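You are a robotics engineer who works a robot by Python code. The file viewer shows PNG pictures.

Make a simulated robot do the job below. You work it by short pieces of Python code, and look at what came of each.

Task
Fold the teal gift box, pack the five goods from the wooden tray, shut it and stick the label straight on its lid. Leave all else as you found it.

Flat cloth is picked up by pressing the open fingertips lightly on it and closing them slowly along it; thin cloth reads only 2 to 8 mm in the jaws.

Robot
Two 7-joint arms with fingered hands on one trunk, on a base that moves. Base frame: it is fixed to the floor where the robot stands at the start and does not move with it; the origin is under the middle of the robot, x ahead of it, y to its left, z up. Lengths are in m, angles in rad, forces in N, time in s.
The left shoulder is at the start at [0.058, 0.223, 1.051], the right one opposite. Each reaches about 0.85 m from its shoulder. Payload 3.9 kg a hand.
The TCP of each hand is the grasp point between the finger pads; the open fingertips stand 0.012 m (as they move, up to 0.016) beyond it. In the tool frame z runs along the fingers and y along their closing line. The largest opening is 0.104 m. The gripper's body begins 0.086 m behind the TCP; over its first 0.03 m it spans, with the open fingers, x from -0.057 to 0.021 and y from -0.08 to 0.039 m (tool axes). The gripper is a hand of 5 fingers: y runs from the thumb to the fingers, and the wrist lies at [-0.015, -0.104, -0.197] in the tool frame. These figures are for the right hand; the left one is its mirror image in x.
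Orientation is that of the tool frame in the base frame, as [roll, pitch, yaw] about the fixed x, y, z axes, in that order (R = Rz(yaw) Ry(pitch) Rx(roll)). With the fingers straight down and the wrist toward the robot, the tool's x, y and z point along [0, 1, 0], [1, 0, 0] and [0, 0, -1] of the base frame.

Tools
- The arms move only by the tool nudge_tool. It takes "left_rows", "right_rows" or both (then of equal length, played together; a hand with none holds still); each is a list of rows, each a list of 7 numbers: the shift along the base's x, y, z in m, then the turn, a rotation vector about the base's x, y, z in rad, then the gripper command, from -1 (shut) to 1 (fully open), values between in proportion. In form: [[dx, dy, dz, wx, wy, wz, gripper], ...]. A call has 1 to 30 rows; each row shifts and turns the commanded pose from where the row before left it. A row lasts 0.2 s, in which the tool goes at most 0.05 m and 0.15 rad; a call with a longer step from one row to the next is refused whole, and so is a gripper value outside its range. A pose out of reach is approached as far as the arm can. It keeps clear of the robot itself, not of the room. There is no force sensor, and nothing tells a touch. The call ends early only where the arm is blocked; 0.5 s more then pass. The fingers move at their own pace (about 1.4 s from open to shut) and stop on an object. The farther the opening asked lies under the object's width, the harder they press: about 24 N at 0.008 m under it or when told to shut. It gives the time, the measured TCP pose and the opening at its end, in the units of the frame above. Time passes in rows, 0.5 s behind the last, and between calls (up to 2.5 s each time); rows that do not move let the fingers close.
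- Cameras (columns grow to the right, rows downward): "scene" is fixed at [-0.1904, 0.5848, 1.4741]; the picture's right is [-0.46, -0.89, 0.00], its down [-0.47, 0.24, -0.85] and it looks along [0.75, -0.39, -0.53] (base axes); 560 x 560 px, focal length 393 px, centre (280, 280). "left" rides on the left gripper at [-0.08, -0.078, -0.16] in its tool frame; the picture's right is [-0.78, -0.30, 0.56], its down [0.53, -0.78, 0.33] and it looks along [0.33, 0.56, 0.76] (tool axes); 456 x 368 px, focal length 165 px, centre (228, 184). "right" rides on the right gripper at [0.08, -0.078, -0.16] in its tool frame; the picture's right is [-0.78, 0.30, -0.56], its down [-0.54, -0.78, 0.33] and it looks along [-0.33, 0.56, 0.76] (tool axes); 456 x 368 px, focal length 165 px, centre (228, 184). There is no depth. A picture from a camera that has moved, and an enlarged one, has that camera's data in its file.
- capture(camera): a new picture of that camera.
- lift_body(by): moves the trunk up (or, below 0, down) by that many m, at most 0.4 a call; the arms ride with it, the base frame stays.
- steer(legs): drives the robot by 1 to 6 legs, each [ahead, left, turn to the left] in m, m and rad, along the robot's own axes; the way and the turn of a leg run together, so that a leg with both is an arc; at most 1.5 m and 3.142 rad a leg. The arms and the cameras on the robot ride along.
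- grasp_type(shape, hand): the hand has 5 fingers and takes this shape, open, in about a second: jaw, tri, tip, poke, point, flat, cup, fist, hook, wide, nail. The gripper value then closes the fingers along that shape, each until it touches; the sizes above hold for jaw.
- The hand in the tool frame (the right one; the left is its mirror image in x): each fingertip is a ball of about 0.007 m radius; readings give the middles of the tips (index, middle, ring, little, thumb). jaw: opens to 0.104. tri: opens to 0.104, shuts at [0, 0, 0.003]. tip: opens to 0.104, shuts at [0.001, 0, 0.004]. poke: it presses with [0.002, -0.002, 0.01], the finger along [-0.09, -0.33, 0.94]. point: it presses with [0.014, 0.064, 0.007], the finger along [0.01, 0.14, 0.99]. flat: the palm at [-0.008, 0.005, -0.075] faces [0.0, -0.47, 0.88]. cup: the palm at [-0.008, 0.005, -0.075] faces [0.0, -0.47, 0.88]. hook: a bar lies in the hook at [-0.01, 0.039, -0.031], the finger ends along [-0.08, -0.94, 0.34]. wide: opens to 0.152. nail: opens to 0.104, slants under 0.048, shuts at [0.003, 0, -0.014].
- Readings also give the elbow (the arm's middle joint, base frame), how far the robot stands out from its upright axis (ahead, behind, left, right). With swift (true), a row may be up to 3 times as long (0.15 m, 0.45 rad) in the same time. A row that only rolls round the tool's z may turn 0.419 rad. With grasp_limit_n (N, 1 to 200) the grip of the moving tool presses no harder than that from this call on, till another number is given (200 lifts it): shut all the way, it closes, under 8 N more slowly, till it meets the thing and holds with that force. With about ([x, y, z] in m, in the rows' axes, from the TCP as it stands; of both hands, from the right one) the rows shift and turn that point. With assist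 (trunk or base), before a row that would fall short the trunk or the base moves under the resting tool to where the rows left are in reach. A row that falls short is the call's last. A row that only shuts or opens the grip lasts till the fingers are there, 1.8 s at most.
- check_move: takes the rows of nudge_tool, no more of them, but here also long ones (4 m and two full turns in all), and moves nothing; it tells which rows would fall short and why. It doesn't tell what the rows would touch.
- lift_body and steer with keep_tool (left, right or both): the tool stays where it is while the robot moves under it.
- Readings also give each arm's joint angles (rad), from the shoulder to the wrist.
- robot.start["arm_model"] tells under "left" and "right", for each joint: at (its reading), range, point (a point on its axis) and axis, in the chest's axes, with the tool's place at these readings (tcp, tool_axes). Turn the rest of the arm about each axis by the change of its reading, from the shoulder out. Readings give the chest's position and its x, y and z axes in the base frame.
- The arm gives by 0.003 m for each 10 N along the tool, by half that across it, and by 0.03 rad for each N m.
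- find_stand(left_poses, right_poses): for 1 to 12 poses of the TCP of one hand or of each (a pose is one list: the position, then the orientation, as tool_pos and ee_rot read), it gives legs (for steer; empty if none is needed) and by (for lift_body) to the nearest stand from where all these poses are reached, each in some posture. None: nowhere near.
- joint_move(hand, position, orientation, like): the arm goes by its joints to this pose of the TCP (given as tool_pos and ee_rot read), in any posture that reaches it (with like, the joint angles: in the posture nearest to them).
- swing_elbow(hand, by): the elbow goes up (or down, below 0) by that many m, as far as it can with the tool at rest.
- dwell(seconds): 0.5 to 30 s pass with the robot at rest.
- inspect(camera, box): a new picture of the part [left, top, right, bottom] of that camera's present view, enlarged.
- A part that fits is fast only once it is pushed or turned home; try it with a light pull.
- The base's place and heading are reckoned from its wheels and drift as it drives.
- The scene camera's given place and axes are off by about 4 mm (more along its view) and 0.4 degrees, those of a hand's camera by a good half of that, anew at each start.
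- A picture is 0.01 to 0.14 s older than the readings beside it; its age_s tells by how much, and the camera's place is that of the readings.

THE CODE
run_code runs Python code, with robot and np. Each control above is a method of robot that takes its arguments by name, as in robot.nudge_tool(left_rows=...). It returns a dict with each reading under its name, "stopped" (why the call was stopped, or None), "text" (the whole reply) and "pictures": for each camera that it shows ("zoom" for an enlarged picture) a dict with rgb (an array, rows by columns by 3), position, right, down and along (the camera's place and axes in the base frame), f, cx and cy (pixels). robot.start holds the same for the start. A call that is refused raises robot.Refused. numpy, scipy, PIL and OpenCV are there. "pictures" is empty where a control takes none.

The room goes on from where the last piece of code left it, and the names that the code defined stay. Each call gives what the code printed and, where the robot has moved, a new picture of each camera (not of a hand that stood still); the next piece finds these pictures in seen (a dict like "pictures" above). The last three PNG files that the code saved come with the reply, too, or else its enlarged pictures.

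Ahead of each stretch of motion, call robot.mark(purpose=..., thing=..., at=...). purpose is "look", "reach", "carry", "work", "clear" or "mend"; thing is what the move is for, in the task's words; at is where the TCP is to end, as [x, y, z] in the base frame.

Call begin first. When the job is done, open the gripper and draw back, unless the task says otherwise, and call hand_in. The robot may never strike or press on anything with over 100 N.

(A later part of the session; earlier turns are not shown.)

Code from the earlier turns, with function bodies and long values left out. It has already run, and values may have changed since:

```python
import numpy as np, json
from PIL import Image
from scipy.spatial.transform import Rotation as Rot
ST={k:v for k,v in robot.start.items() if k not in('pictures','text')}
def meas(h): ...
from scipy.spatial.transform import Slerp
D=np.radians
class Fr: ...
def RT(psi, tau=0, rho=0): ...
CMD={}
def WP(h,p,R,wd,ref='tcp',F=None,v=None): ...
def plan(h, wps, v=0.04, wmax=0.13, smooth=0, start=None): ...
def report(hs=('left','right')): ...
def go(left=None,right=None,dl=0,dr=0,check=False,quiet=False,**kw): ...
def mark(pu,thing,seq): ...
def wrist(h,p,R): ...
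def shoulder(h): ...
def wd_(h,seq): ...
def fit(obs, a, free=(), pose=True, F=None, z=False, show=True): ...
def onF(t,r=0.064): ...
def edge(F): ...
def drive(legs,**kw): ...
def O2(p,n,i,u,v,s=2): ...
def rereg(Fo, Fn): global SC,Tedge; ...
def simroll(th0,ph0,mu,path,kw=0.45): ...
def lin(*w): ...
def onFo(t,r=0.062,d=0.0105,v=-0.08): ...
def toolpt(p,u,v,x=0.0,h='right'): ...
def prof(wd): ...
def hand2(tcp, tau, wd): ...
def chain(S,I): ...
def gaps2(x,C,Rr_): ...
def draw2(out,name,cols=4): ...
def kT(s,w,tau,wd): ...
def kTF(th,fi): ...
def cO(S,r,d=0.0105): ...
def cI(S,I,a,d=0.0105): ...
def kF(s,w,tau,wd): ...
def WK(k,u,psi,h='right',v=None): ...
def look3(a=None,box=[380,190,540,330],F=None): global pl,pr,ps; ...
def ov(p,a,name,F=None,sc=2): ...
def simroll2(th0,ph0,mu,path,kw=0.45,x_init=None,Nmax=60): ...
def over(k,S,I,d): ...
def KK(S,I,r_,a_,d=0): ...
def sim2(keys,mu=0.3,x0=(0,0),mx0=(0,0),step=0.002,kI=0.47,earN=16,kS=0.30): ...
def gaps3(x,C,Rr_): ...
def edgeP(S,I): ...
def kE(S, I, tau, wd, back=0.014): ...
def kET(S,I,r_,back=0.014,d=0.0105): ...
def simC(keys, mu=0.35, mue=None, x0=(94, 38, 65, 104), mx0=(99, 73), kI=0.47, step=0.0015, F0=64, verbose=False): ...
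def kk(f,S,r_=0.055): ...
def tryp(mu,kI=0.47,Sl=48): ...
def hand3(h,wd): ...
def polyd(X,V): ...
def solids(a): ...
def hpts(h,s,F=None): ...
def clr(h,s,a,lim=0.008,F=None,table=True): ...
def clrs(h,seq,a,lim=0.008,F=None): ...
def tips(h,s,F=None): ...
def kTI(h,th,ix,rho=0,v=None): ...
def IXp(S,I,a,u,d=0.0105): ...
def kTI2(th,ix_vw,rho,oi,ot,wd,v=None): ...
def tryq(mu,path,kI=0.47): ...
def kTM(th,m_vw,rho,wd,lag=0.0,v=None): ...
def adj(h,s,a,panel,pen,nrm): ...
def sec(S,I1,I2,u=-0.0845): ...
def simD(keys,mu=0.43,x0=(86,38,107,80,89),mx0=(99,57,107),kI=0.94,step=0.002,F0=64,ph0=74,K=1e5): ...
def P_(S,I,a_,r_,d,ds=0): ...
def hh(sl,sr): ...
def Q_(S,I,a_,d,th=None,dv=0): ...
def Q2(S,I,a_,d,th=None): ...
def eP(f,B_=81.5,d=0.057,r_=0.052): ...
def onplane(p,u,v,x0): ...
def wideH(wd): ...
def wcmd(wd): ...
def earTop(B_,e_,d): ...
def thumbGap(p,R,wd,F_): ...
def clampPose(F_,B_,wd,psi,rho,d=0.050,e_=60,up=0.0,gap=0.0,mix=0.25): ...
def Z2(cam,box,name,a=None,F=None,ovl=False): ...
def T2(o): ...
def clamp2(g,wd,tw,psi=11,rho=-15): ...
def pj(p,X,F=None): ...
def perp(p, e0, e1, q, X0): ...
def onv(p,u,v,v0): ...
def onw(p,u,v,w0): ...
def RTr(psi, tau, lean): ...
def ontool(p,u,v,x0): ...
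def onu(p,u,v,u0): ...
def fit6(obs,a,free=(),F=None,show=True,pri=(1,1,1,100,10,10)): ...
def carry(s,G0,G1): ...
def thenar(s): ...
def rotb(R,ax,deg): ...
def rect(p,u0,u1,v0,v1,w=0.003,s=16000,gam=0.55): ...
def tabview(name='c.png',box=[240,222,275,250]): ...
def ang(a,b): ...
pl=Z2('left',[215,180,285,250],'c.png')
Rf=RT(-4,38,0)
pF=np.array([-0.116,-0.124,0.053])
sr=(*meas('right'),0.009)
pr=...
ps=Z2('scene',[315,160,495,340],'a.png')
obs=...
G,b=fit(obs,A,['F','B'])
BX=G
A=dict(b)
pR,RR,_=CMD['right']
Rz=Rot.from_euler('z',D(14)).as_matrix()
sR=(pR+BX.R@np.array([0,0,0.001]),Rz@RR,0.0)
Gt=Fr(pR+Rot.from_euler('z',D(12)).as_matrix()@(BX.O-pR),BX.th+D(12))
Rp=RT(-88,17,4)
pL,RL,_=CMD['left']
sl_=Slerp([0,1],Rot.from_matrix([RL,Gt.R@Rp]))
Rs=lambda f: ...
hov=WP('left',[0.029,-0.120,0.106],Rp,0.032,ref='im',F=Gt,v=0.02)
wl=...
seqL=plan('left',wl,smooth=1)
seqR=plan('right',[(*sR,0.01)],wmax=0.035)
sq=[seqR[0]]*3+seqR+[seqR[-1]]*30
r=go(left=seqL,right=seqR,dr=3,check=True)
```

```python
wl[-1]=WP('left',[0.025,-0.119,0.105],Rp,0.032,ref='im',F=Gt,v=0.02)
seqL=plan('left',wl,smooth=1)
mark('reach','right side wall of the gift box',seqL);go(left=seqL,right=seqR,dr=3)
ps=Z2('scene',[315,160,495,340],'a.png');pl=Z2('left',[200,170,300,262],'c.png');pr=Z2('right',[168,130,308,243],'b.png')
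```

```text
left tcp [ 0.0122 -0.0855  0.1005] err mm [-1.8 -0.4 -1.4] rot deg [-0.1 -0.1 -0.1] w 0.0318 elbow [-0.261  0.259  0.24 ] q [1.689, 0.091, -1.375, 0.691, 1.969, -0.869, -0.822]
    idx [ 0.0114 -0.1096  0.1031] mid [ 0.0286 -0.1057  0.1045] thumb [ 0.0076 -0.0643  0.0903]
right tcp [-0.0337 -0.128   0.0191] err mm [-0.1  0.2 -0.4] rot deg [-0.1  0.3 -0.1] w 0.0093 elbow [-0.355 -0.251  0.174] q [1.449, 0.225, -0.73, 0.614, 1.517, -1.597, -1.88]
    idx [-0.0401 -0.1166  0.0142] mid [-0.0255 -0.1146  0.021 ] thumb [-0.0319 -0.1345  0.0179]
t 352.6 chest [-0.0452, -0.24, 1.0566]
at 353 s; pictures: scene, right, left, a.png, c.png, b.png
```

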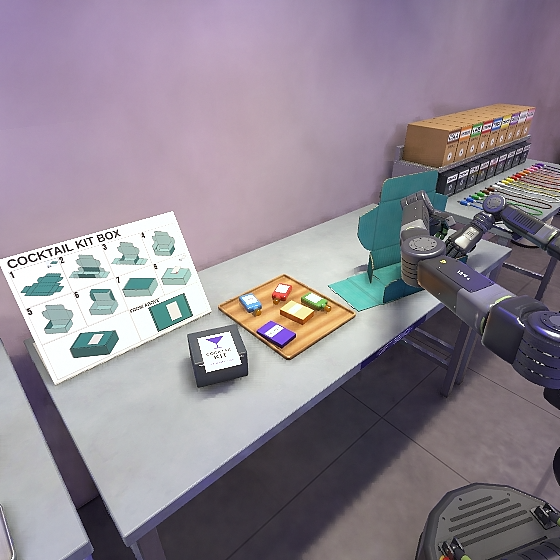

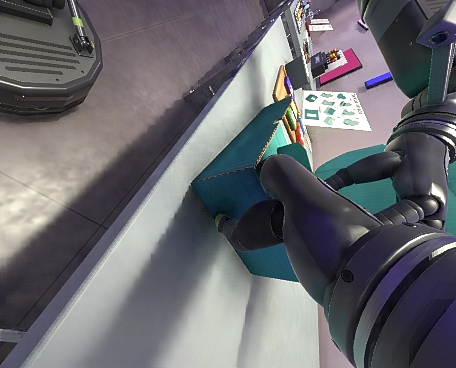

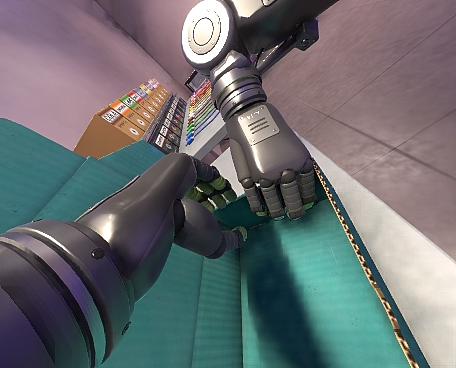

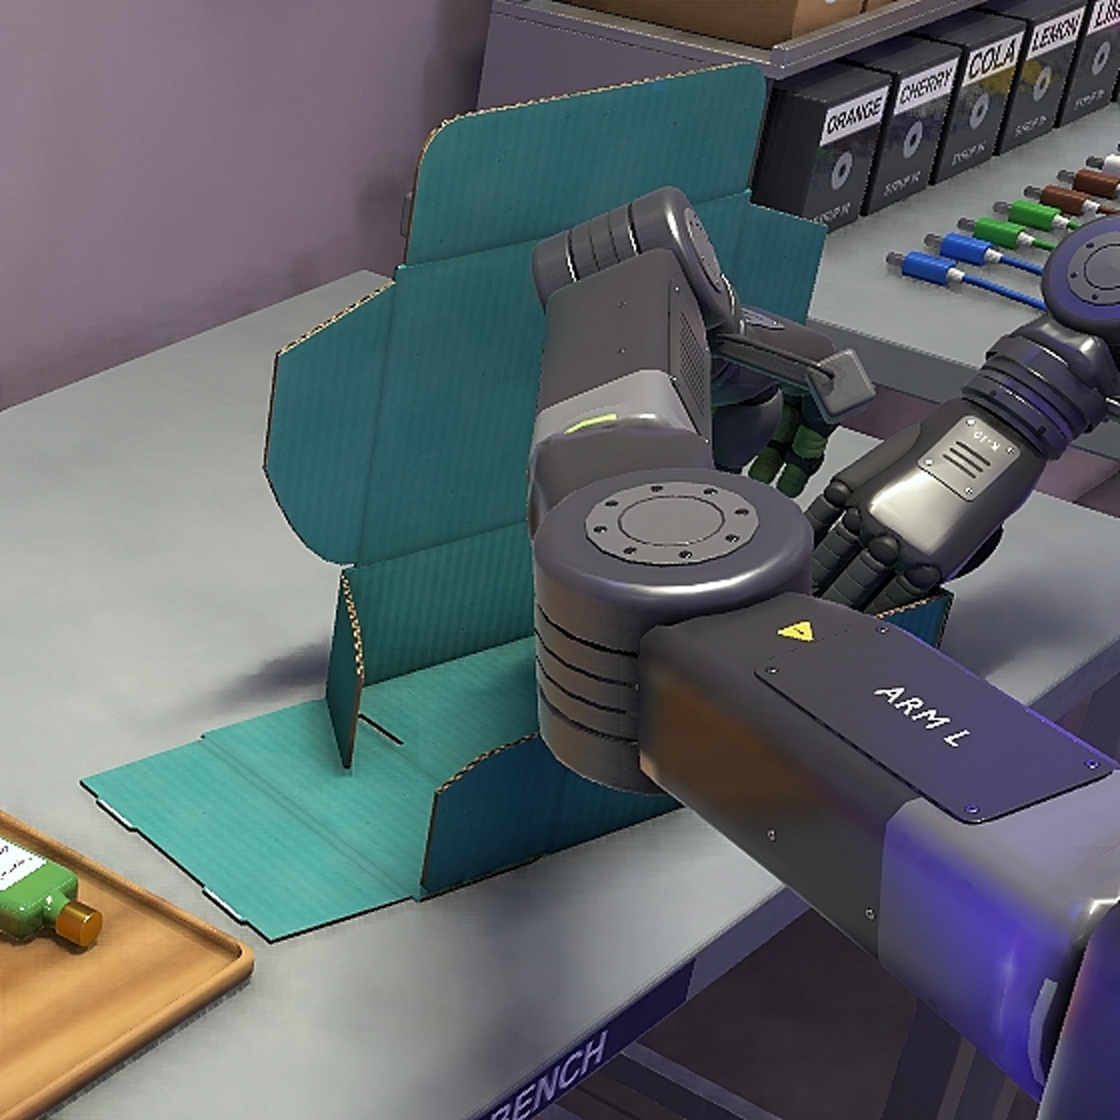

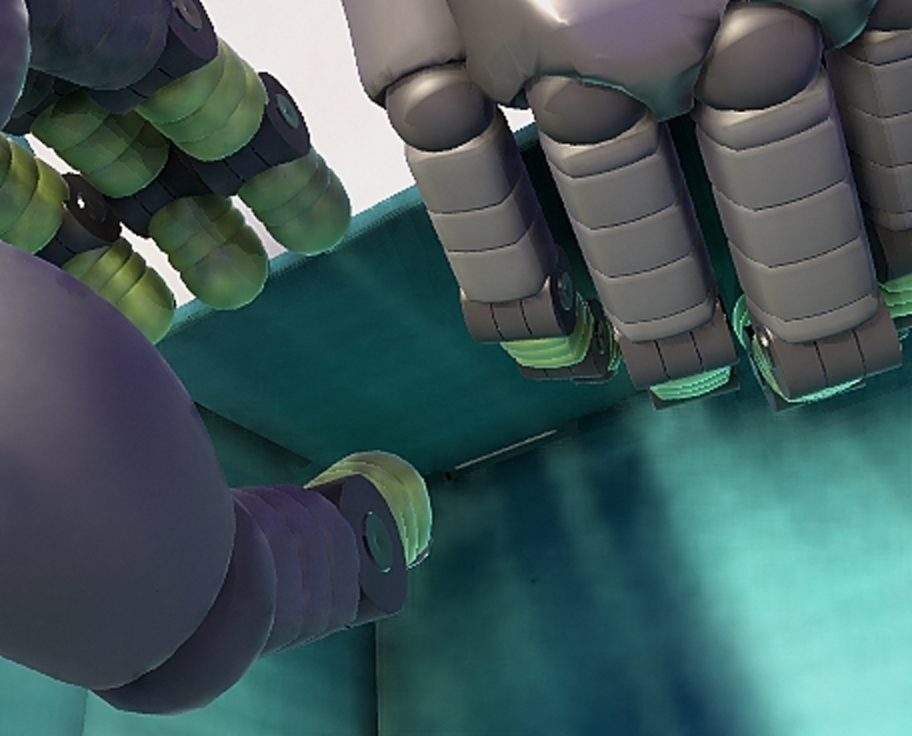

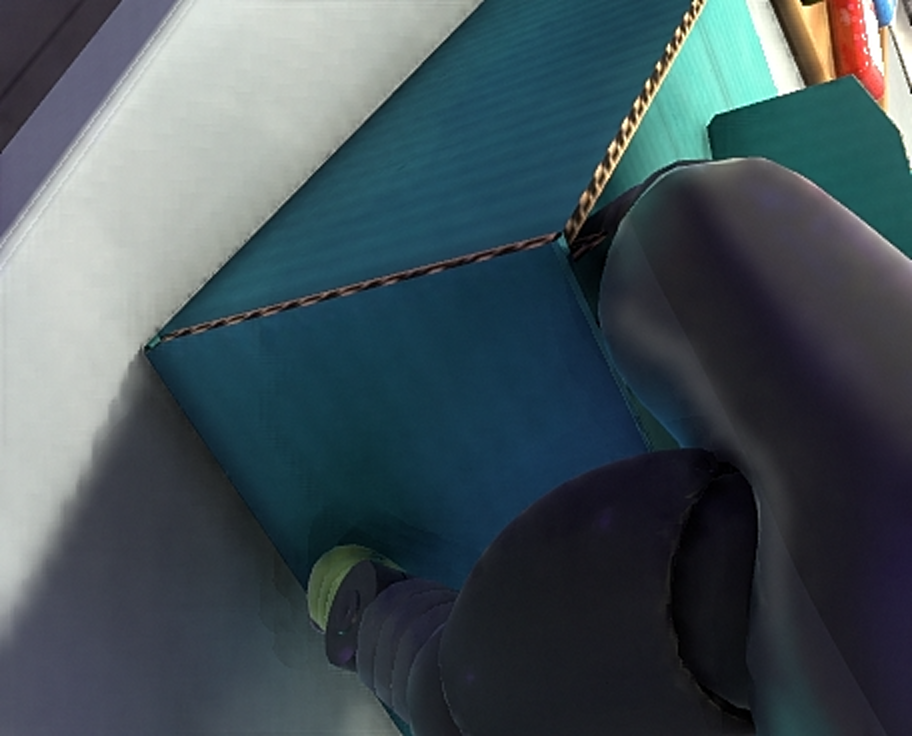

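```python
obs=[O2(ps,'IL',1,271,938),O2(ps,'IL',2,80,781),O2(ps,'SL',2,201,736),O2(ps,'lid',2,397,267),O2(ps,'lid',3,752,190),O2(ps,'eFL',2,437,794),O2(ps,'eFL',1,423,889),O2(ps,'slotL1','c',381,729),O2(pr,'SR',0,148,345),O2(pr,'SR',1,556,238)]
G,b=fit(obs,A,['F','B']);BX=G;A=dict(b);report()
pt=tabview('c.png',[240,216,275,244]);pf=Z2('left',[205,183,255,223],'b.png')
print(BX.b(pt['position']))
```

```text
shift [-0.0078  0.0024 -0.    ] turn 3.41 heading 1.48 {'F': np.float64(89.1), 'B': np.float64(90.1)} res mm [ 1.4  0.2 -0.1 -0.6 -0.1 -1.8  1.3  2.  -2.2  0.5  1.7 -2.4  0.  -0.8
 -2.1 -1.1 -0.5 -1.7  0.1 -1.2]
left tcp [ 0.0148 -0.0889  0.1005] err mm [-1.8 -0.3 -1.4] rot deg [-0.1 -0.1 -0.1] w 0.0318 elbow [-0.238  0.271  0.24 ] q [1.689, 0.091, -1.375, 0.691, 1.969, -0.869, -0.822]
    idx [ 0.0125 -0.113   0.1031] mid [ 0.0299 -0.11    0.1045] thumb [ 0.0115 -0.0674  0.0903]
right tcp [-0.0336 -0.1286  0.0191] err mm [-0.1  0.2 -0.4] rot deg [-0.   0.3 -0.1] w 0.0093 elbow [-0.362 -0.232  0.174] q [1.449, 0.225, -0.73, 0.614, 1.517, -1.597, -1.88]
    idx [-0.0393 -0.1169  0.0142] mid [-0.0246 -0.1157  0.021 ] thumb [-0.0322 -0.1352  0.0179]
t 352.6 chest [-0.0452, -0.24, 1.0566]
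[-0.09670844  0.01300558  0.22260001]
at 353 s; pictures: c.png, b.png
```

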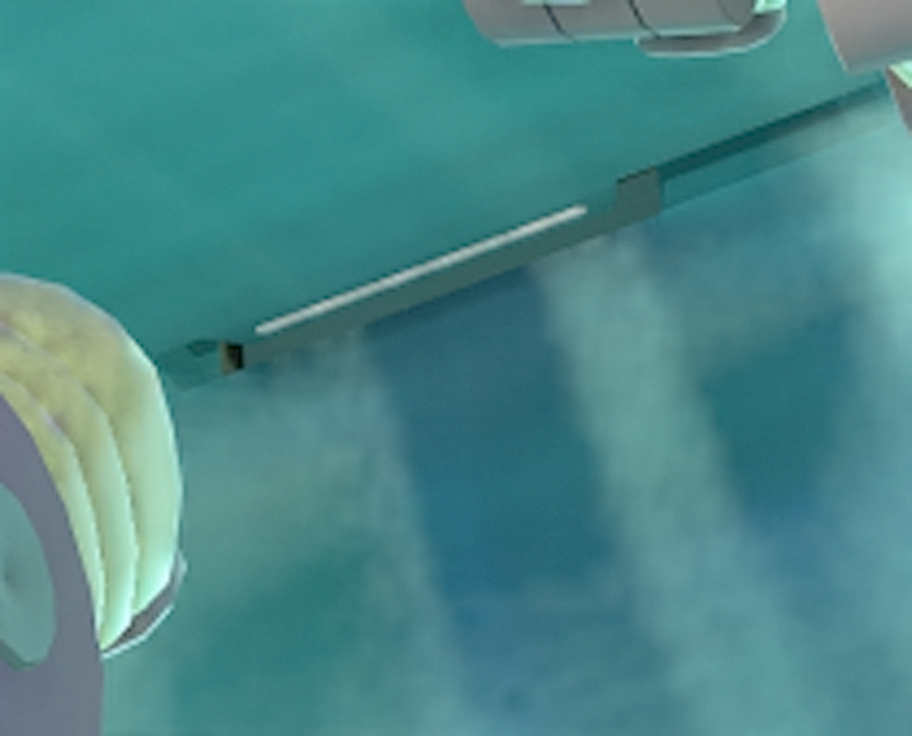

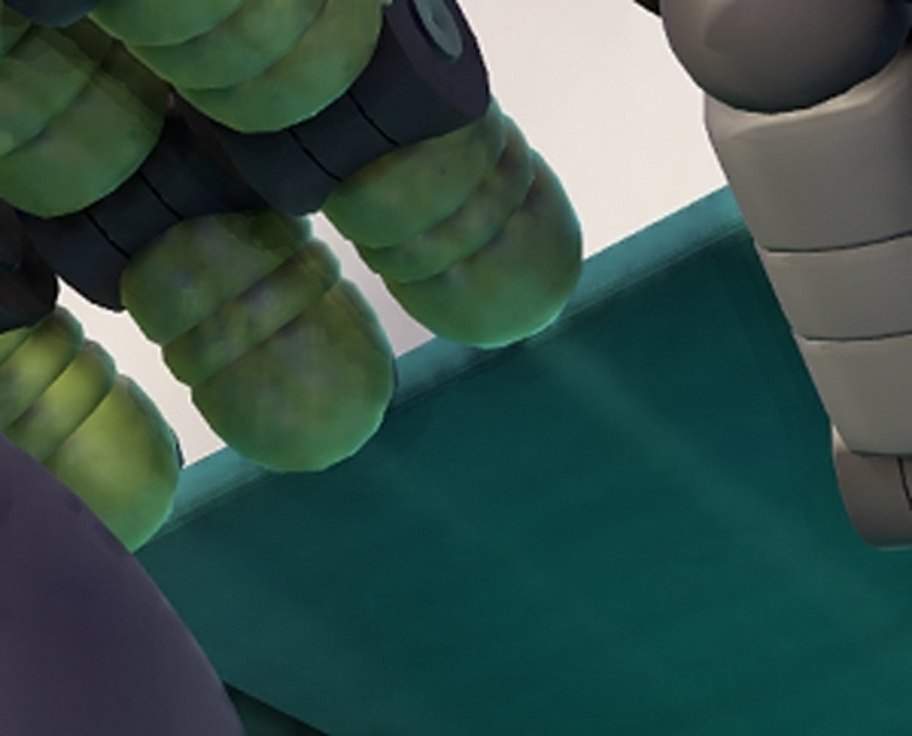

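```python
print('rim',onw(pt,662,211,0.003),onw(pt,222,376,0.003))
print('top edge on w=.0828',onw(pf,750,230,0.0828),onw(pf,160,535,0.0828))
print('silhouette (far edge) on w=.0805',onw(pf,727,186,0.0805),onw(pf,184,467,0.0805))
p,R=meas('left');T=BX.b(p+np.array(ST['left_fingertips'])@R.T)
print('idx on its w',onw(pf,497,268,T[0,2]),T[0]);print('mid',onw(pf,298,378,T[1,2]),T[1])
```

```text
rim [ 0.02331404 -0.12160301  0.003     ] [ 0.05772965 -0.12175308  0.003     ]
top edge on w=.0828 [ 0.00129156 -0.12185392  0.0828    ] [ 0.0621181 -0.1219114  0.0828   ]
silhouette (far edge) on w=.0805 [ 0.00467458 -0.12916796  0.0805    ] [ 0.06242821 -0.12986628  0.0805    ]
idx on its w [ 0.00765333 -0.10985108  0.10309968] [ 0.01252569 -0.11295448  0.10309968]
mid [ 0.02463797 -0.10820897  0.104461  ] [ 0.02993066 -0.11002297  0.104461  ]
at 353 s; pictures: none, as the robot has not moved
```

```python
Rp=RT(-80,17,4)
seqL=plan('left',[WP('left',[0.027,-0.1228,0.095],Rp,0.032,ref='im',v=0.008),WP('left',[0.028,-0.1228,0.078],Rp,0.032,ref='im',v=0.004)]);seqL+=[seqL[-1]]
sr=(*meas('right'),0.009);print(hh(seqL[-1],sr),clr('left',seqL[-3],A));wd_('left',seqL)
r=go(left=seqL+[WP('left',[0.028,-0.1228,0.06],Rp,0.032,ref='im')[:3]],check=True)
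if 'every row' in r['text']:
    mark('work','right side wall of the gift box',seqL);go(left=seqL)
    pt=tabview('c.png',[238,218,273,246]);pf=Z2('left',[205,183,255,223],'b.png')
```

```text
(np.float64(0.017), np.str_('index'), np.str_('little')) {'middle-eBR': 2, 'index-eBR': 4, 'ring-eBR': 7, 'middle-SR': 1, 'index-SR': -2, 'ring-SR': 6, 'middle-IR': -7, 'index-IR': -6, 'ring-IR': -1}
left wrist dist [0.614 0.619 0.62  0.62  0.62  0.621 0.621 0.621]
9 rows: every row is in reach
left fingertips at the last pose, as now bent (base frame): [[0.622, -0.463, 0.861], [0.638, -0.46, 0.863], [0.654, -0.456, 0.868], [0.667, -0.452, 0.881], [0.619, -0.418, 0.849]]
left tcp [ 0.0206 -0.1014  0.0831] err mm [-1.2 -1.   8.2] rot deg [-0.9 -0.3 -0.2] w 0.0329 elbow [-0.247  0.24   0.229] q [1.658, -0.002, -1.323, 0.52, 1.99, -0.888, -0.953]
    idx [ 0.0191 -0.1261  0.086 ] mid [ 0.0348 -0.1197  0.0873] thumb [ 0.0175 -0.08    0.0725]
right tcp [-0.0341 -0.1289  0.0187] err mm [-0.6 -0.1 -0.8] rot deg [ 0.   0.2 -0. ] w 0.0094 elbow [-0.357 -0.232  0.177] q [1.45, 0.222, -0.731, 0.6, 1.515, -1.593, -1.888]
    idx [-0.0398 -0.1171  0.0138] mid [-0.0252 -0.116   0.0206] thumb [-0.0318 -0.1358  0.0168]
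t 354.4 chest [-0.0474, -0.2382, 1.0586]
at 354 s; pictures: scene, left, c.png, b.png
```

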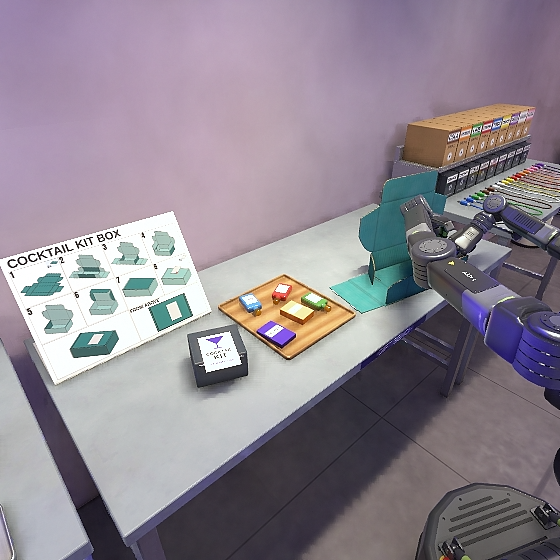

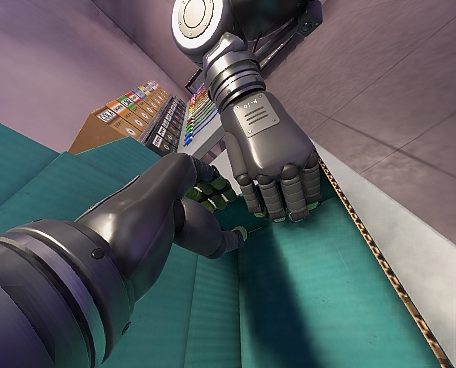

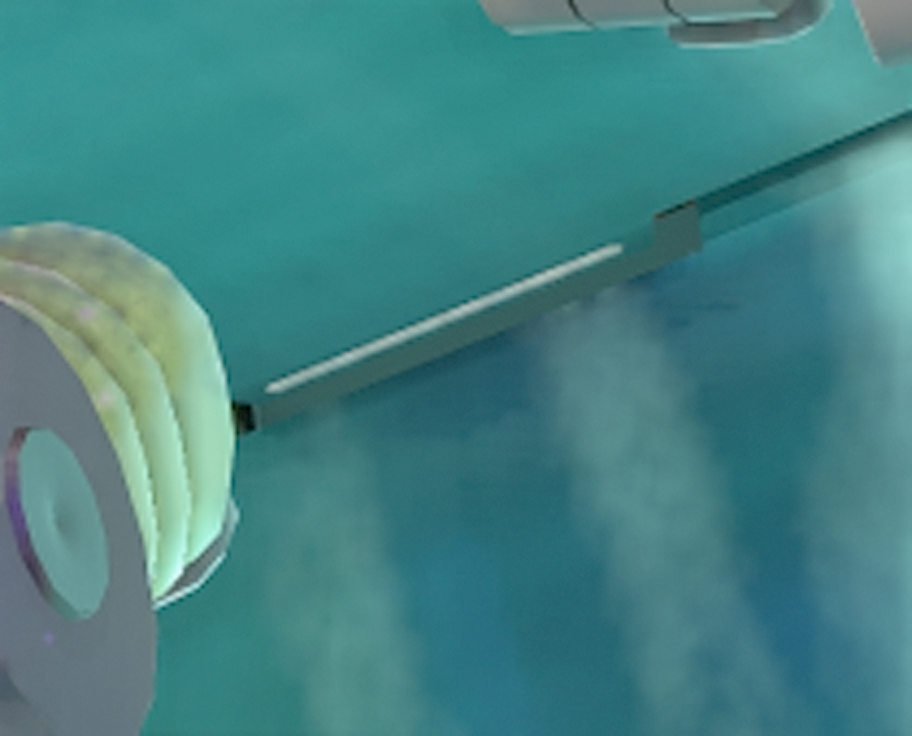

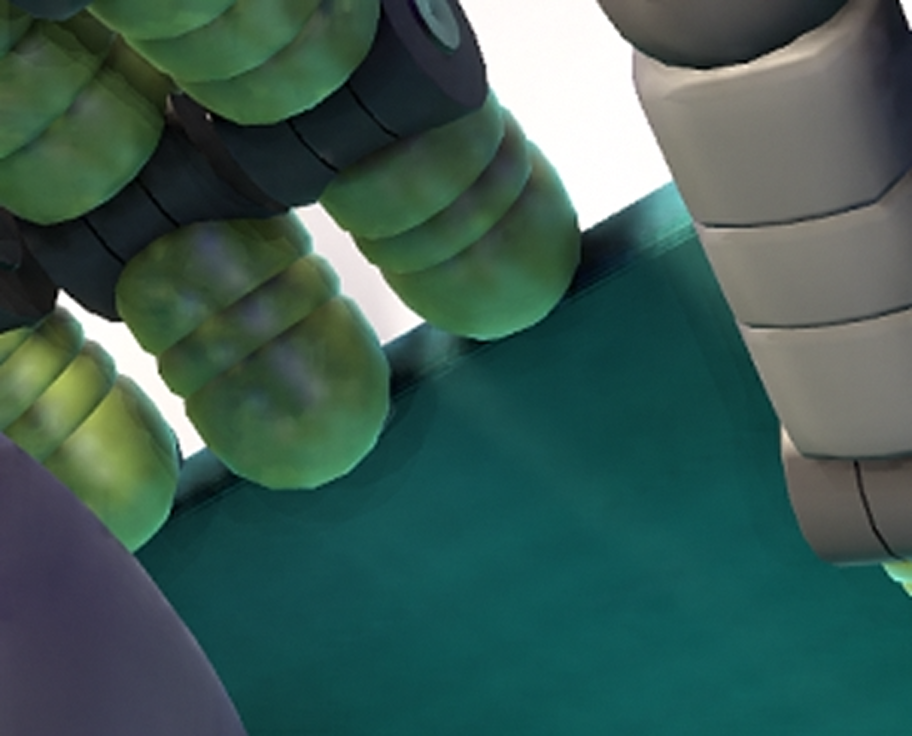

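```python
seqL=plan('left',[WP('left',[0.029,-0.1243,0.070],Rp,0.032,ref='im',v=0.003)]);seqL+=[seqL[-1]]
seqR=plan('right',[(CMD['right'][0]+np.array([0,0,-0.004]),CMD['right'][1],0.0,0.0015)])
mark('work','right side wall of the gift box',seqL);go(left=seqL,right=seqR,grasp_limit_n=12)
pt=tabview('c.png',[238,218,273,246]);pf=Z2('left',[205,183,255,223],'b.png');pr=Z2('right',[240,160,275,188],'a.png')
```

```text
left tcp [ 0.0224 -0.1047  0.0824] err mm [-0.3 -2.8 15.5] rot deg [-1.7 -0.7  0. ] w 0.0336 elbow [-0.245  0.234  0.227] q [1.649, -0.019, -1.306, 0.485, 1.998, -0.883, -0.988]
    idx [ 0.0203 -0.1315  0.0869] mid [ 0.0367 -0.1258  0.086 ] thumb [ 0.0193 -0.0835  0.0715]
right tcp [-0.0345 -0.1302  0.0168] err mm [-1.1 -1.4  1.3] rot deg [-0.  -0.  -0.3] w 0.0108 elbow [-0.359 -0.231  0.177] q [1.45, 0.218, -0.73, 0.588, 1.513, -1.59, -1.897]
    idx [-0.0417 -0.1189  0.0115] mid [-0.0256 -0.1173  0.0187] thumb [-0.0303 -0.138   0.0164]
t 355.7 chest [-0.0494, -0.2384, 1.0574]
at 356 s; pictures: scene, left, c.png, b.png, a.png
```

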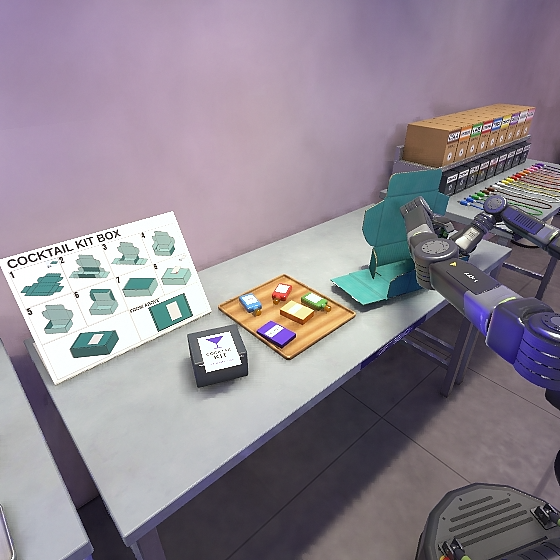

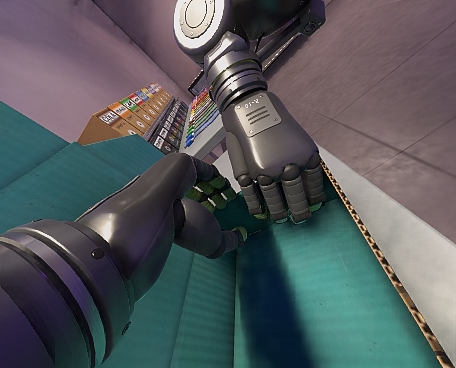

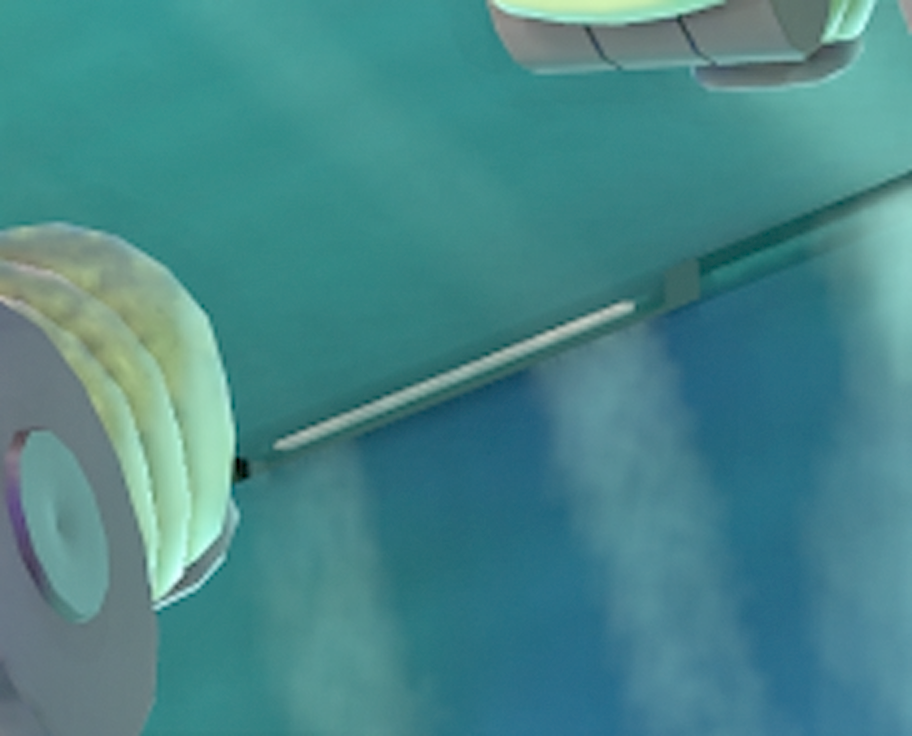

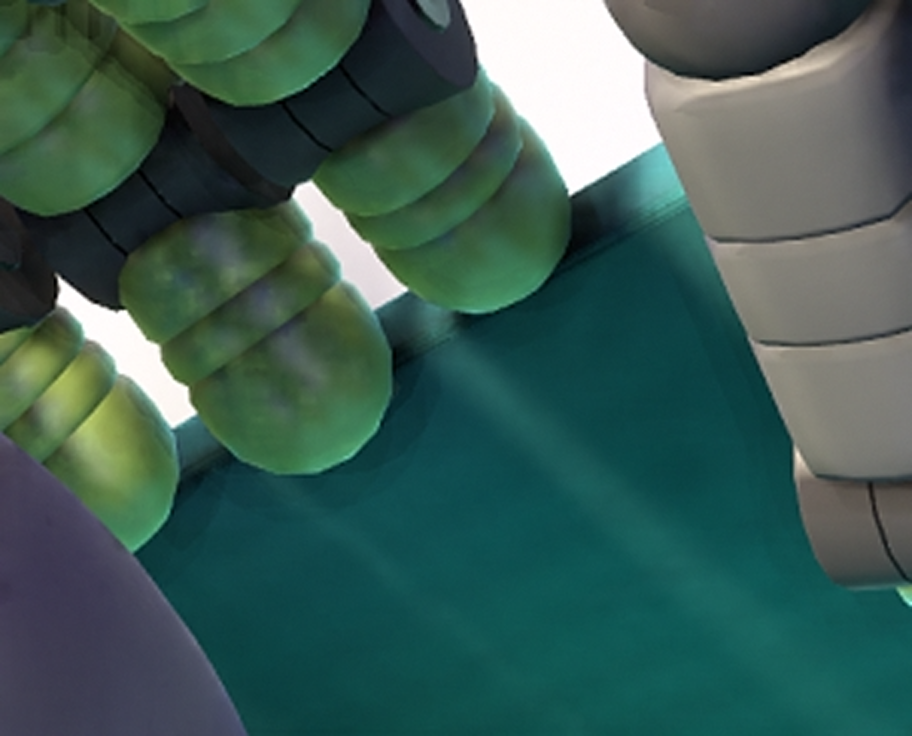

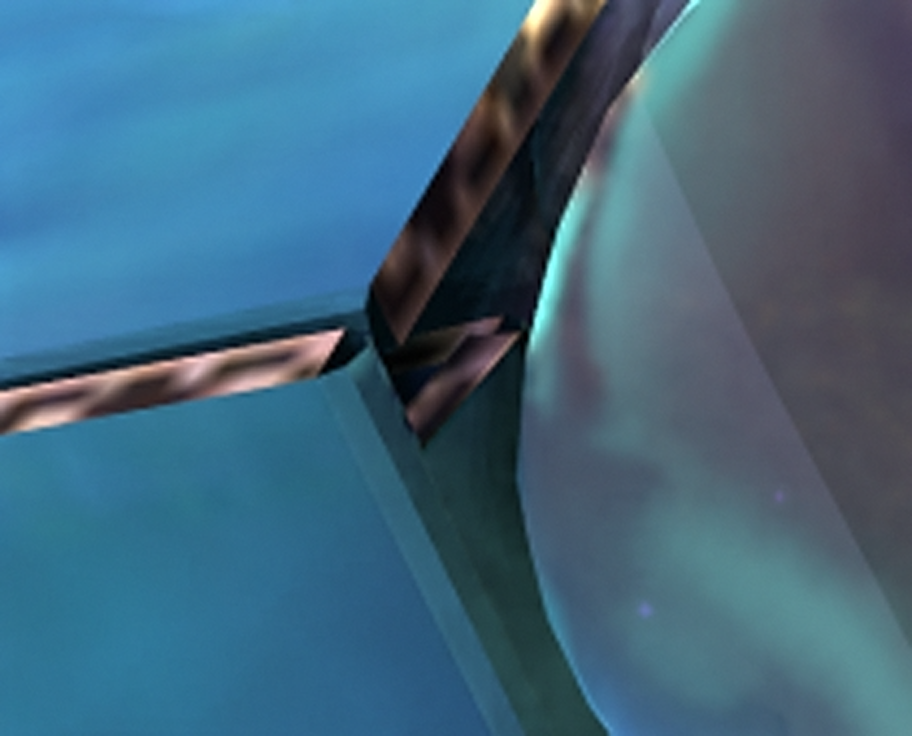

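```python
ps=Z2('scene',[315,160,495,340],'a.png')
for u0 in(-0.0845,):
    u1=u0+0.0045
    print('link',ang(onu(pr,424,448,u1),onu(pr,520,330,u1)),'under',ang(onu(pr,406,410,u1),onu(pr,468,340,u1)),'S',ang(onu(pr,0,435,u0),onu(pr,320,376,u0)),'I',ang(onu(pr,415,340,u1),onu(pr,502,316,u1)))
a_=rect(pt,0.015,0.06,-0.134,-0.114,s=24000);Image.fromarray(a_).save('c.png');print(BX.b(pt['position']))
```

```text
link (13.9, 6.34) under (16.6, 3.81) S (93.5, 11.78) I (84.0, 3.02)
[-0.09045396  0.00344045  0.20170001]
at 356 s; pictures: a.png, c.png
```

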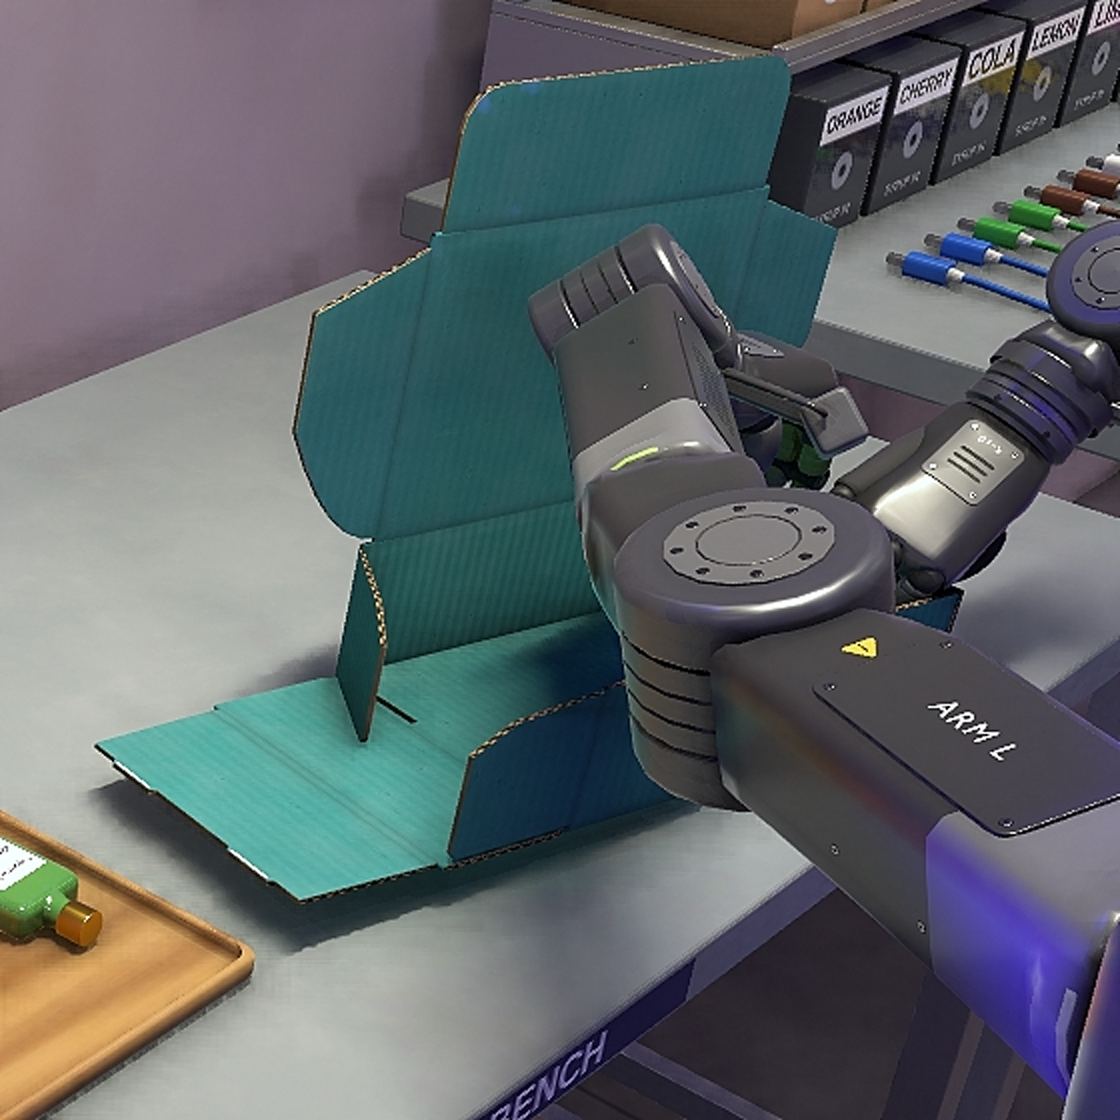

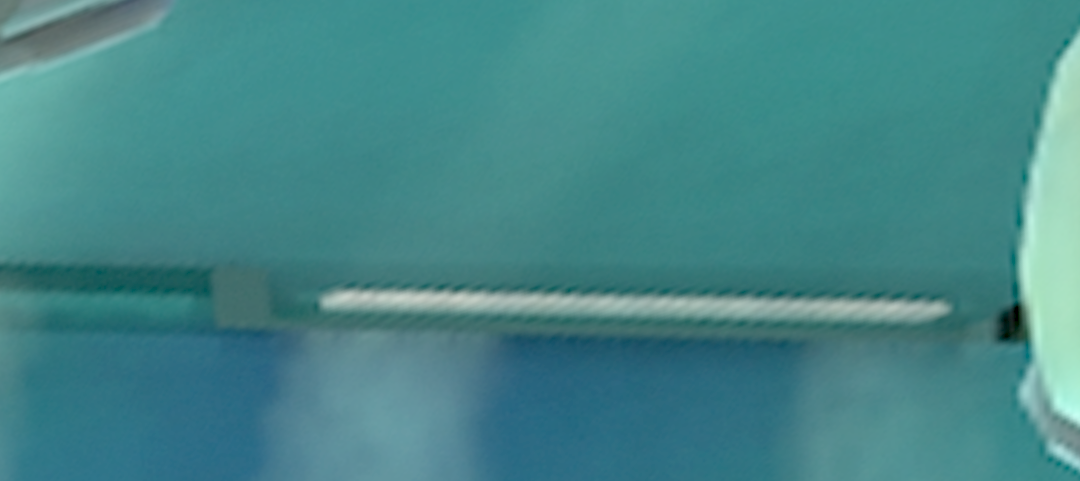

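```python
seqL=plan('left',[WP('left',[0.029,-0.1213,0.0635],Rp,0.032,ref='im',v=0.0022)]);seqL+=[seqL[-1]]
mark('work','right side wall of the gift box',seqL);r=go(left=seqL)
pt=tabview('c.png',[238,218,273,246]);pf=Z2('left',[205,183,255,223],'b.png');pr=Z2('right',[240,160,275,188],'a.png')
```

```text
left tcp [ 0.0207 -0.1022  0.0824] err mm [-2.  -3.3 22. ] rot deg [-2.5 -0.8  0.1] w 0.0333 elbow [-0.245  0.239  0.226] q [1.641, -0.005, -1.3, 0.51, 1.998, -0.873, -0.984]
    idx [ 0.0187 -0.1289  0.0873] mid [ 0.0352 -0.1216  0.0868] thumb [ 0.0177 -0.0811  0.0712]
right tcp [-0.0346 -0.1298  0.0171] err mm [-1.2 -1.   1.6] rot deg [-0.  -0.  -0.2] w 0.0107 elbow [-0.358 -0.23   0.173] q [1.45, 0.218, -0.73, 0.588, 1.513, -1.59, -1.899]
    idx [-0.0418 -0.1185  0.0118] mid [-0.0257 -0.1169  0.019 ] thumb [-0.0304 -0.1376  0.0167]
t 357.3 chest [-0.0499, -0.2382, 1.0574]
at 357 s; pictures: scene, c.png, b.png, a.png
```

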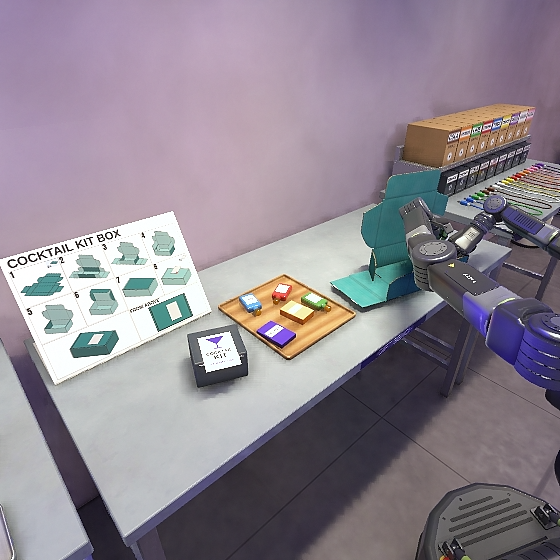

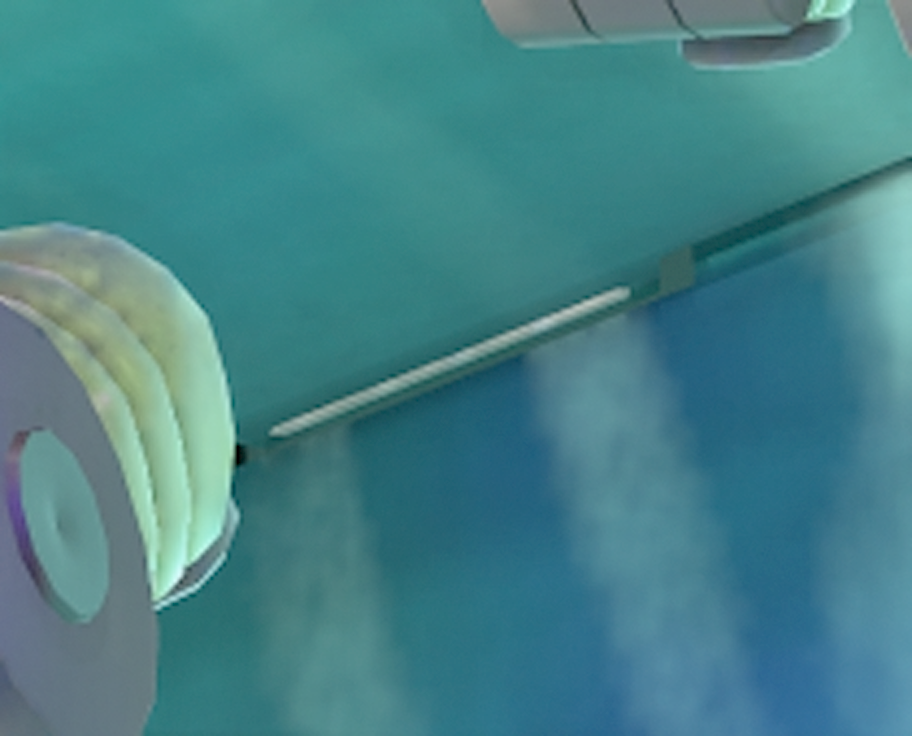

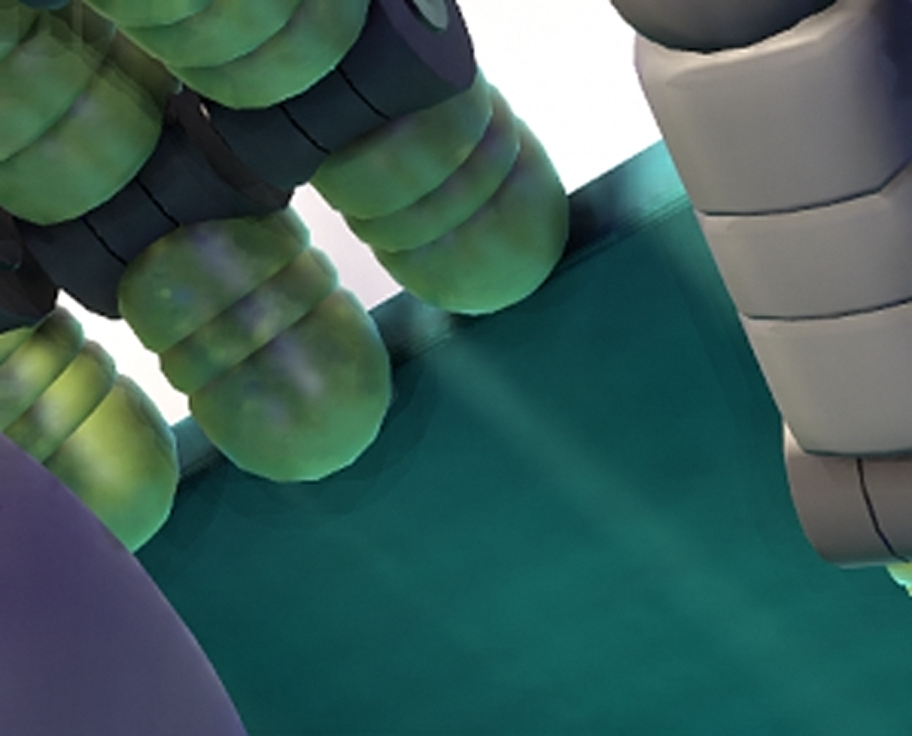

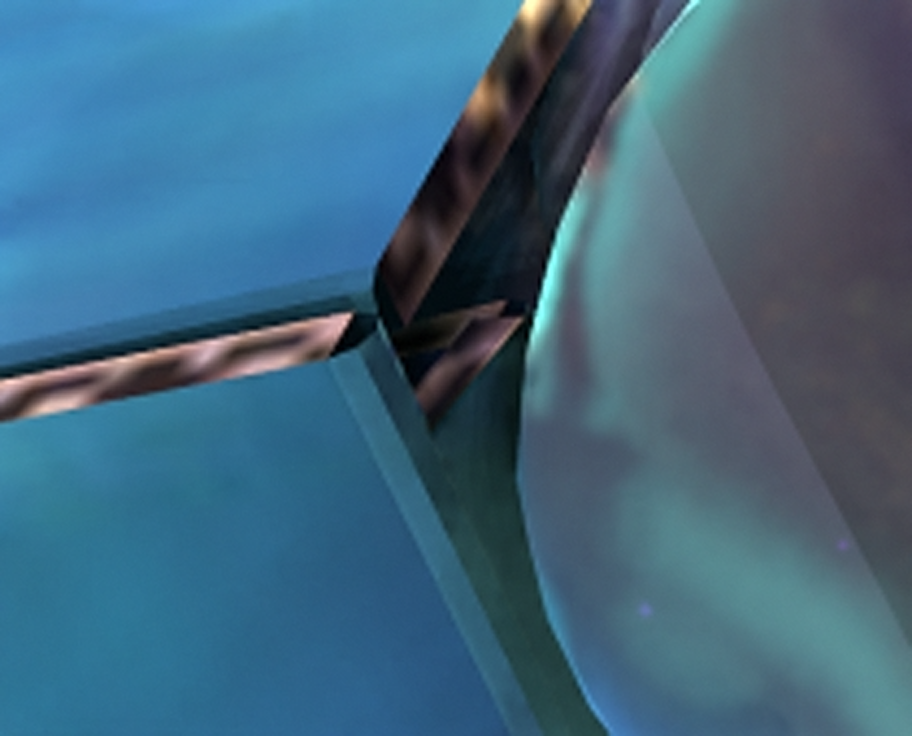

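```python
seqL=plan('left',[WP('left',[0.028,-0.1228,0.080],Rp,0.032,ref='im',v=0.006),WP('left',[0.027,-0.1228,0.097],Rp,0.032,ref='im',v=0.008)])
mark('clear','right side wall of the gift box',seqL);r=go(left=seqL)
pt=tabview('c.png',[238,218,273,246]);pr=Z2('right',[240,160,275,188],'a.png')
```

```text
left tcp [ 0.0206 -0.1005  0.0936] err mm [-0.1 -0.1 -0.3] rot deg [ 0.  -0.1 -0.1] w 0.0326 elbow [-0.246  0.242  0.24 ] q [1.689, 0.003, -1.37, 0.532, 2.019, -0.895, -0.923]
    idx [ 0.0181 -0.1228  0.0955] mid [ 0.0359 -0.1224  0.0972] thumb [ 0.0175 -0.0789  0.0834]
right tcp [-0.0348 -0.1284  0.016 ] err mm [-1.4  0.3  0.5] rot deg [ 0.1 -0.3 -0.2] w 0.0108 elbow [-0.357 -0.235  0.17 ] q [1.438, 0.229, -0.728, 0.625, 1.515, -1.588, -1.881]
    idx [-0.0421 -0.1172  0.0107] mid [-0.0259 -0.1156  0.018 ] thumb [-0.0324 -0.1368  0.0152]
t 358.8 chest [-0.0465, -0.2392, 1.059]
at 359 s; pictures: scene, left, c.png, a.png
```

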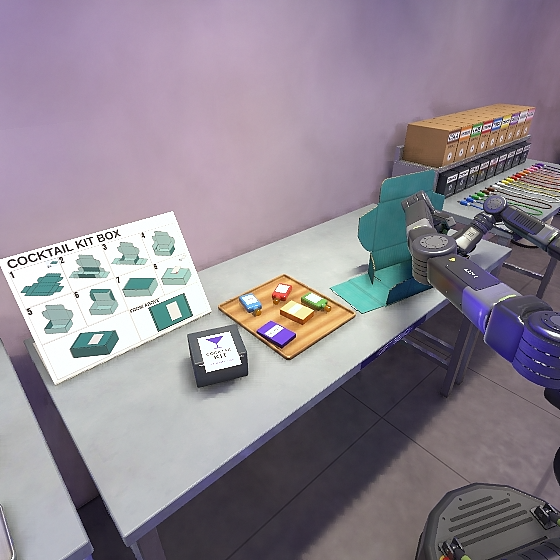

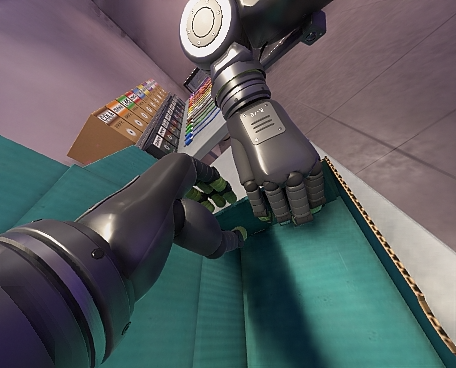

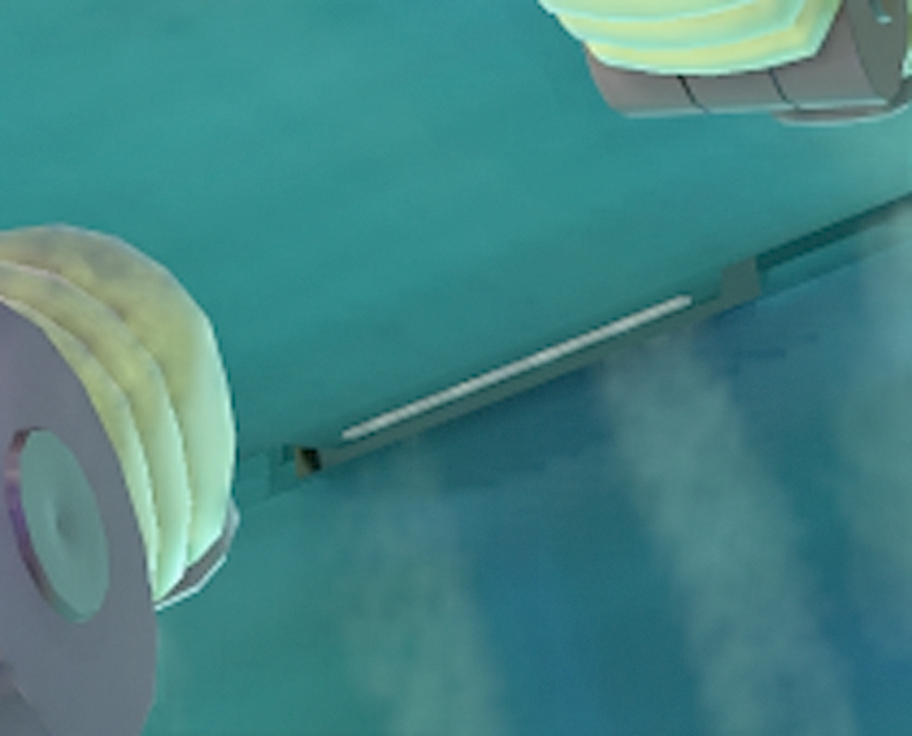

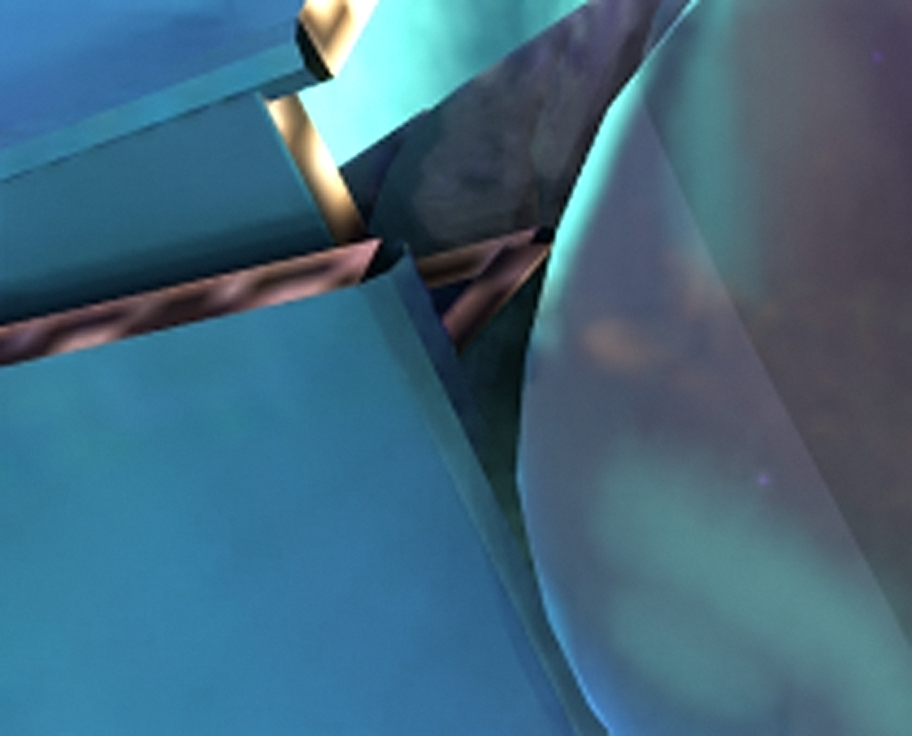

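```python
u0=-0.0845;u1=-0.08
print('link',ang(onu(pr,458,354,u1),onu(pr,552,243,u1)),'under',ang(onu(pr,442,320,u1),onu(pr,508,248,u1)),'S',ang(onu(pr,0,367,u0),onu(pr,360,284,u0)),'I',ang(onu(pr,418,262,u1),onu(pr,538,227,u1)))
print('F top',onv(pr,300,20,-0.126),'S top',onv(pr,382,238,-0.1276))
a_=rect(pt,0.015,0.06,-0.134,-0.114,s=24000);Image.fromarray(a_).save('c.png');print(BX.b(pt['position']))
ps=Z2('scene',[315,160,495,340],'a.png',ovl=True)
```

```text
link (14.6, 6.19) under (17.2, 4.07) S (89.7, 12.98) I (82.8, 4.19)
F top [-0.0897941  -0.126       0.07683997] S top [-0.08241774 -0.1276      0.0770833 ]
[-0.09087454  0.00265108  0.21810001]
at 359 s; pictures: c.png, a.png
```

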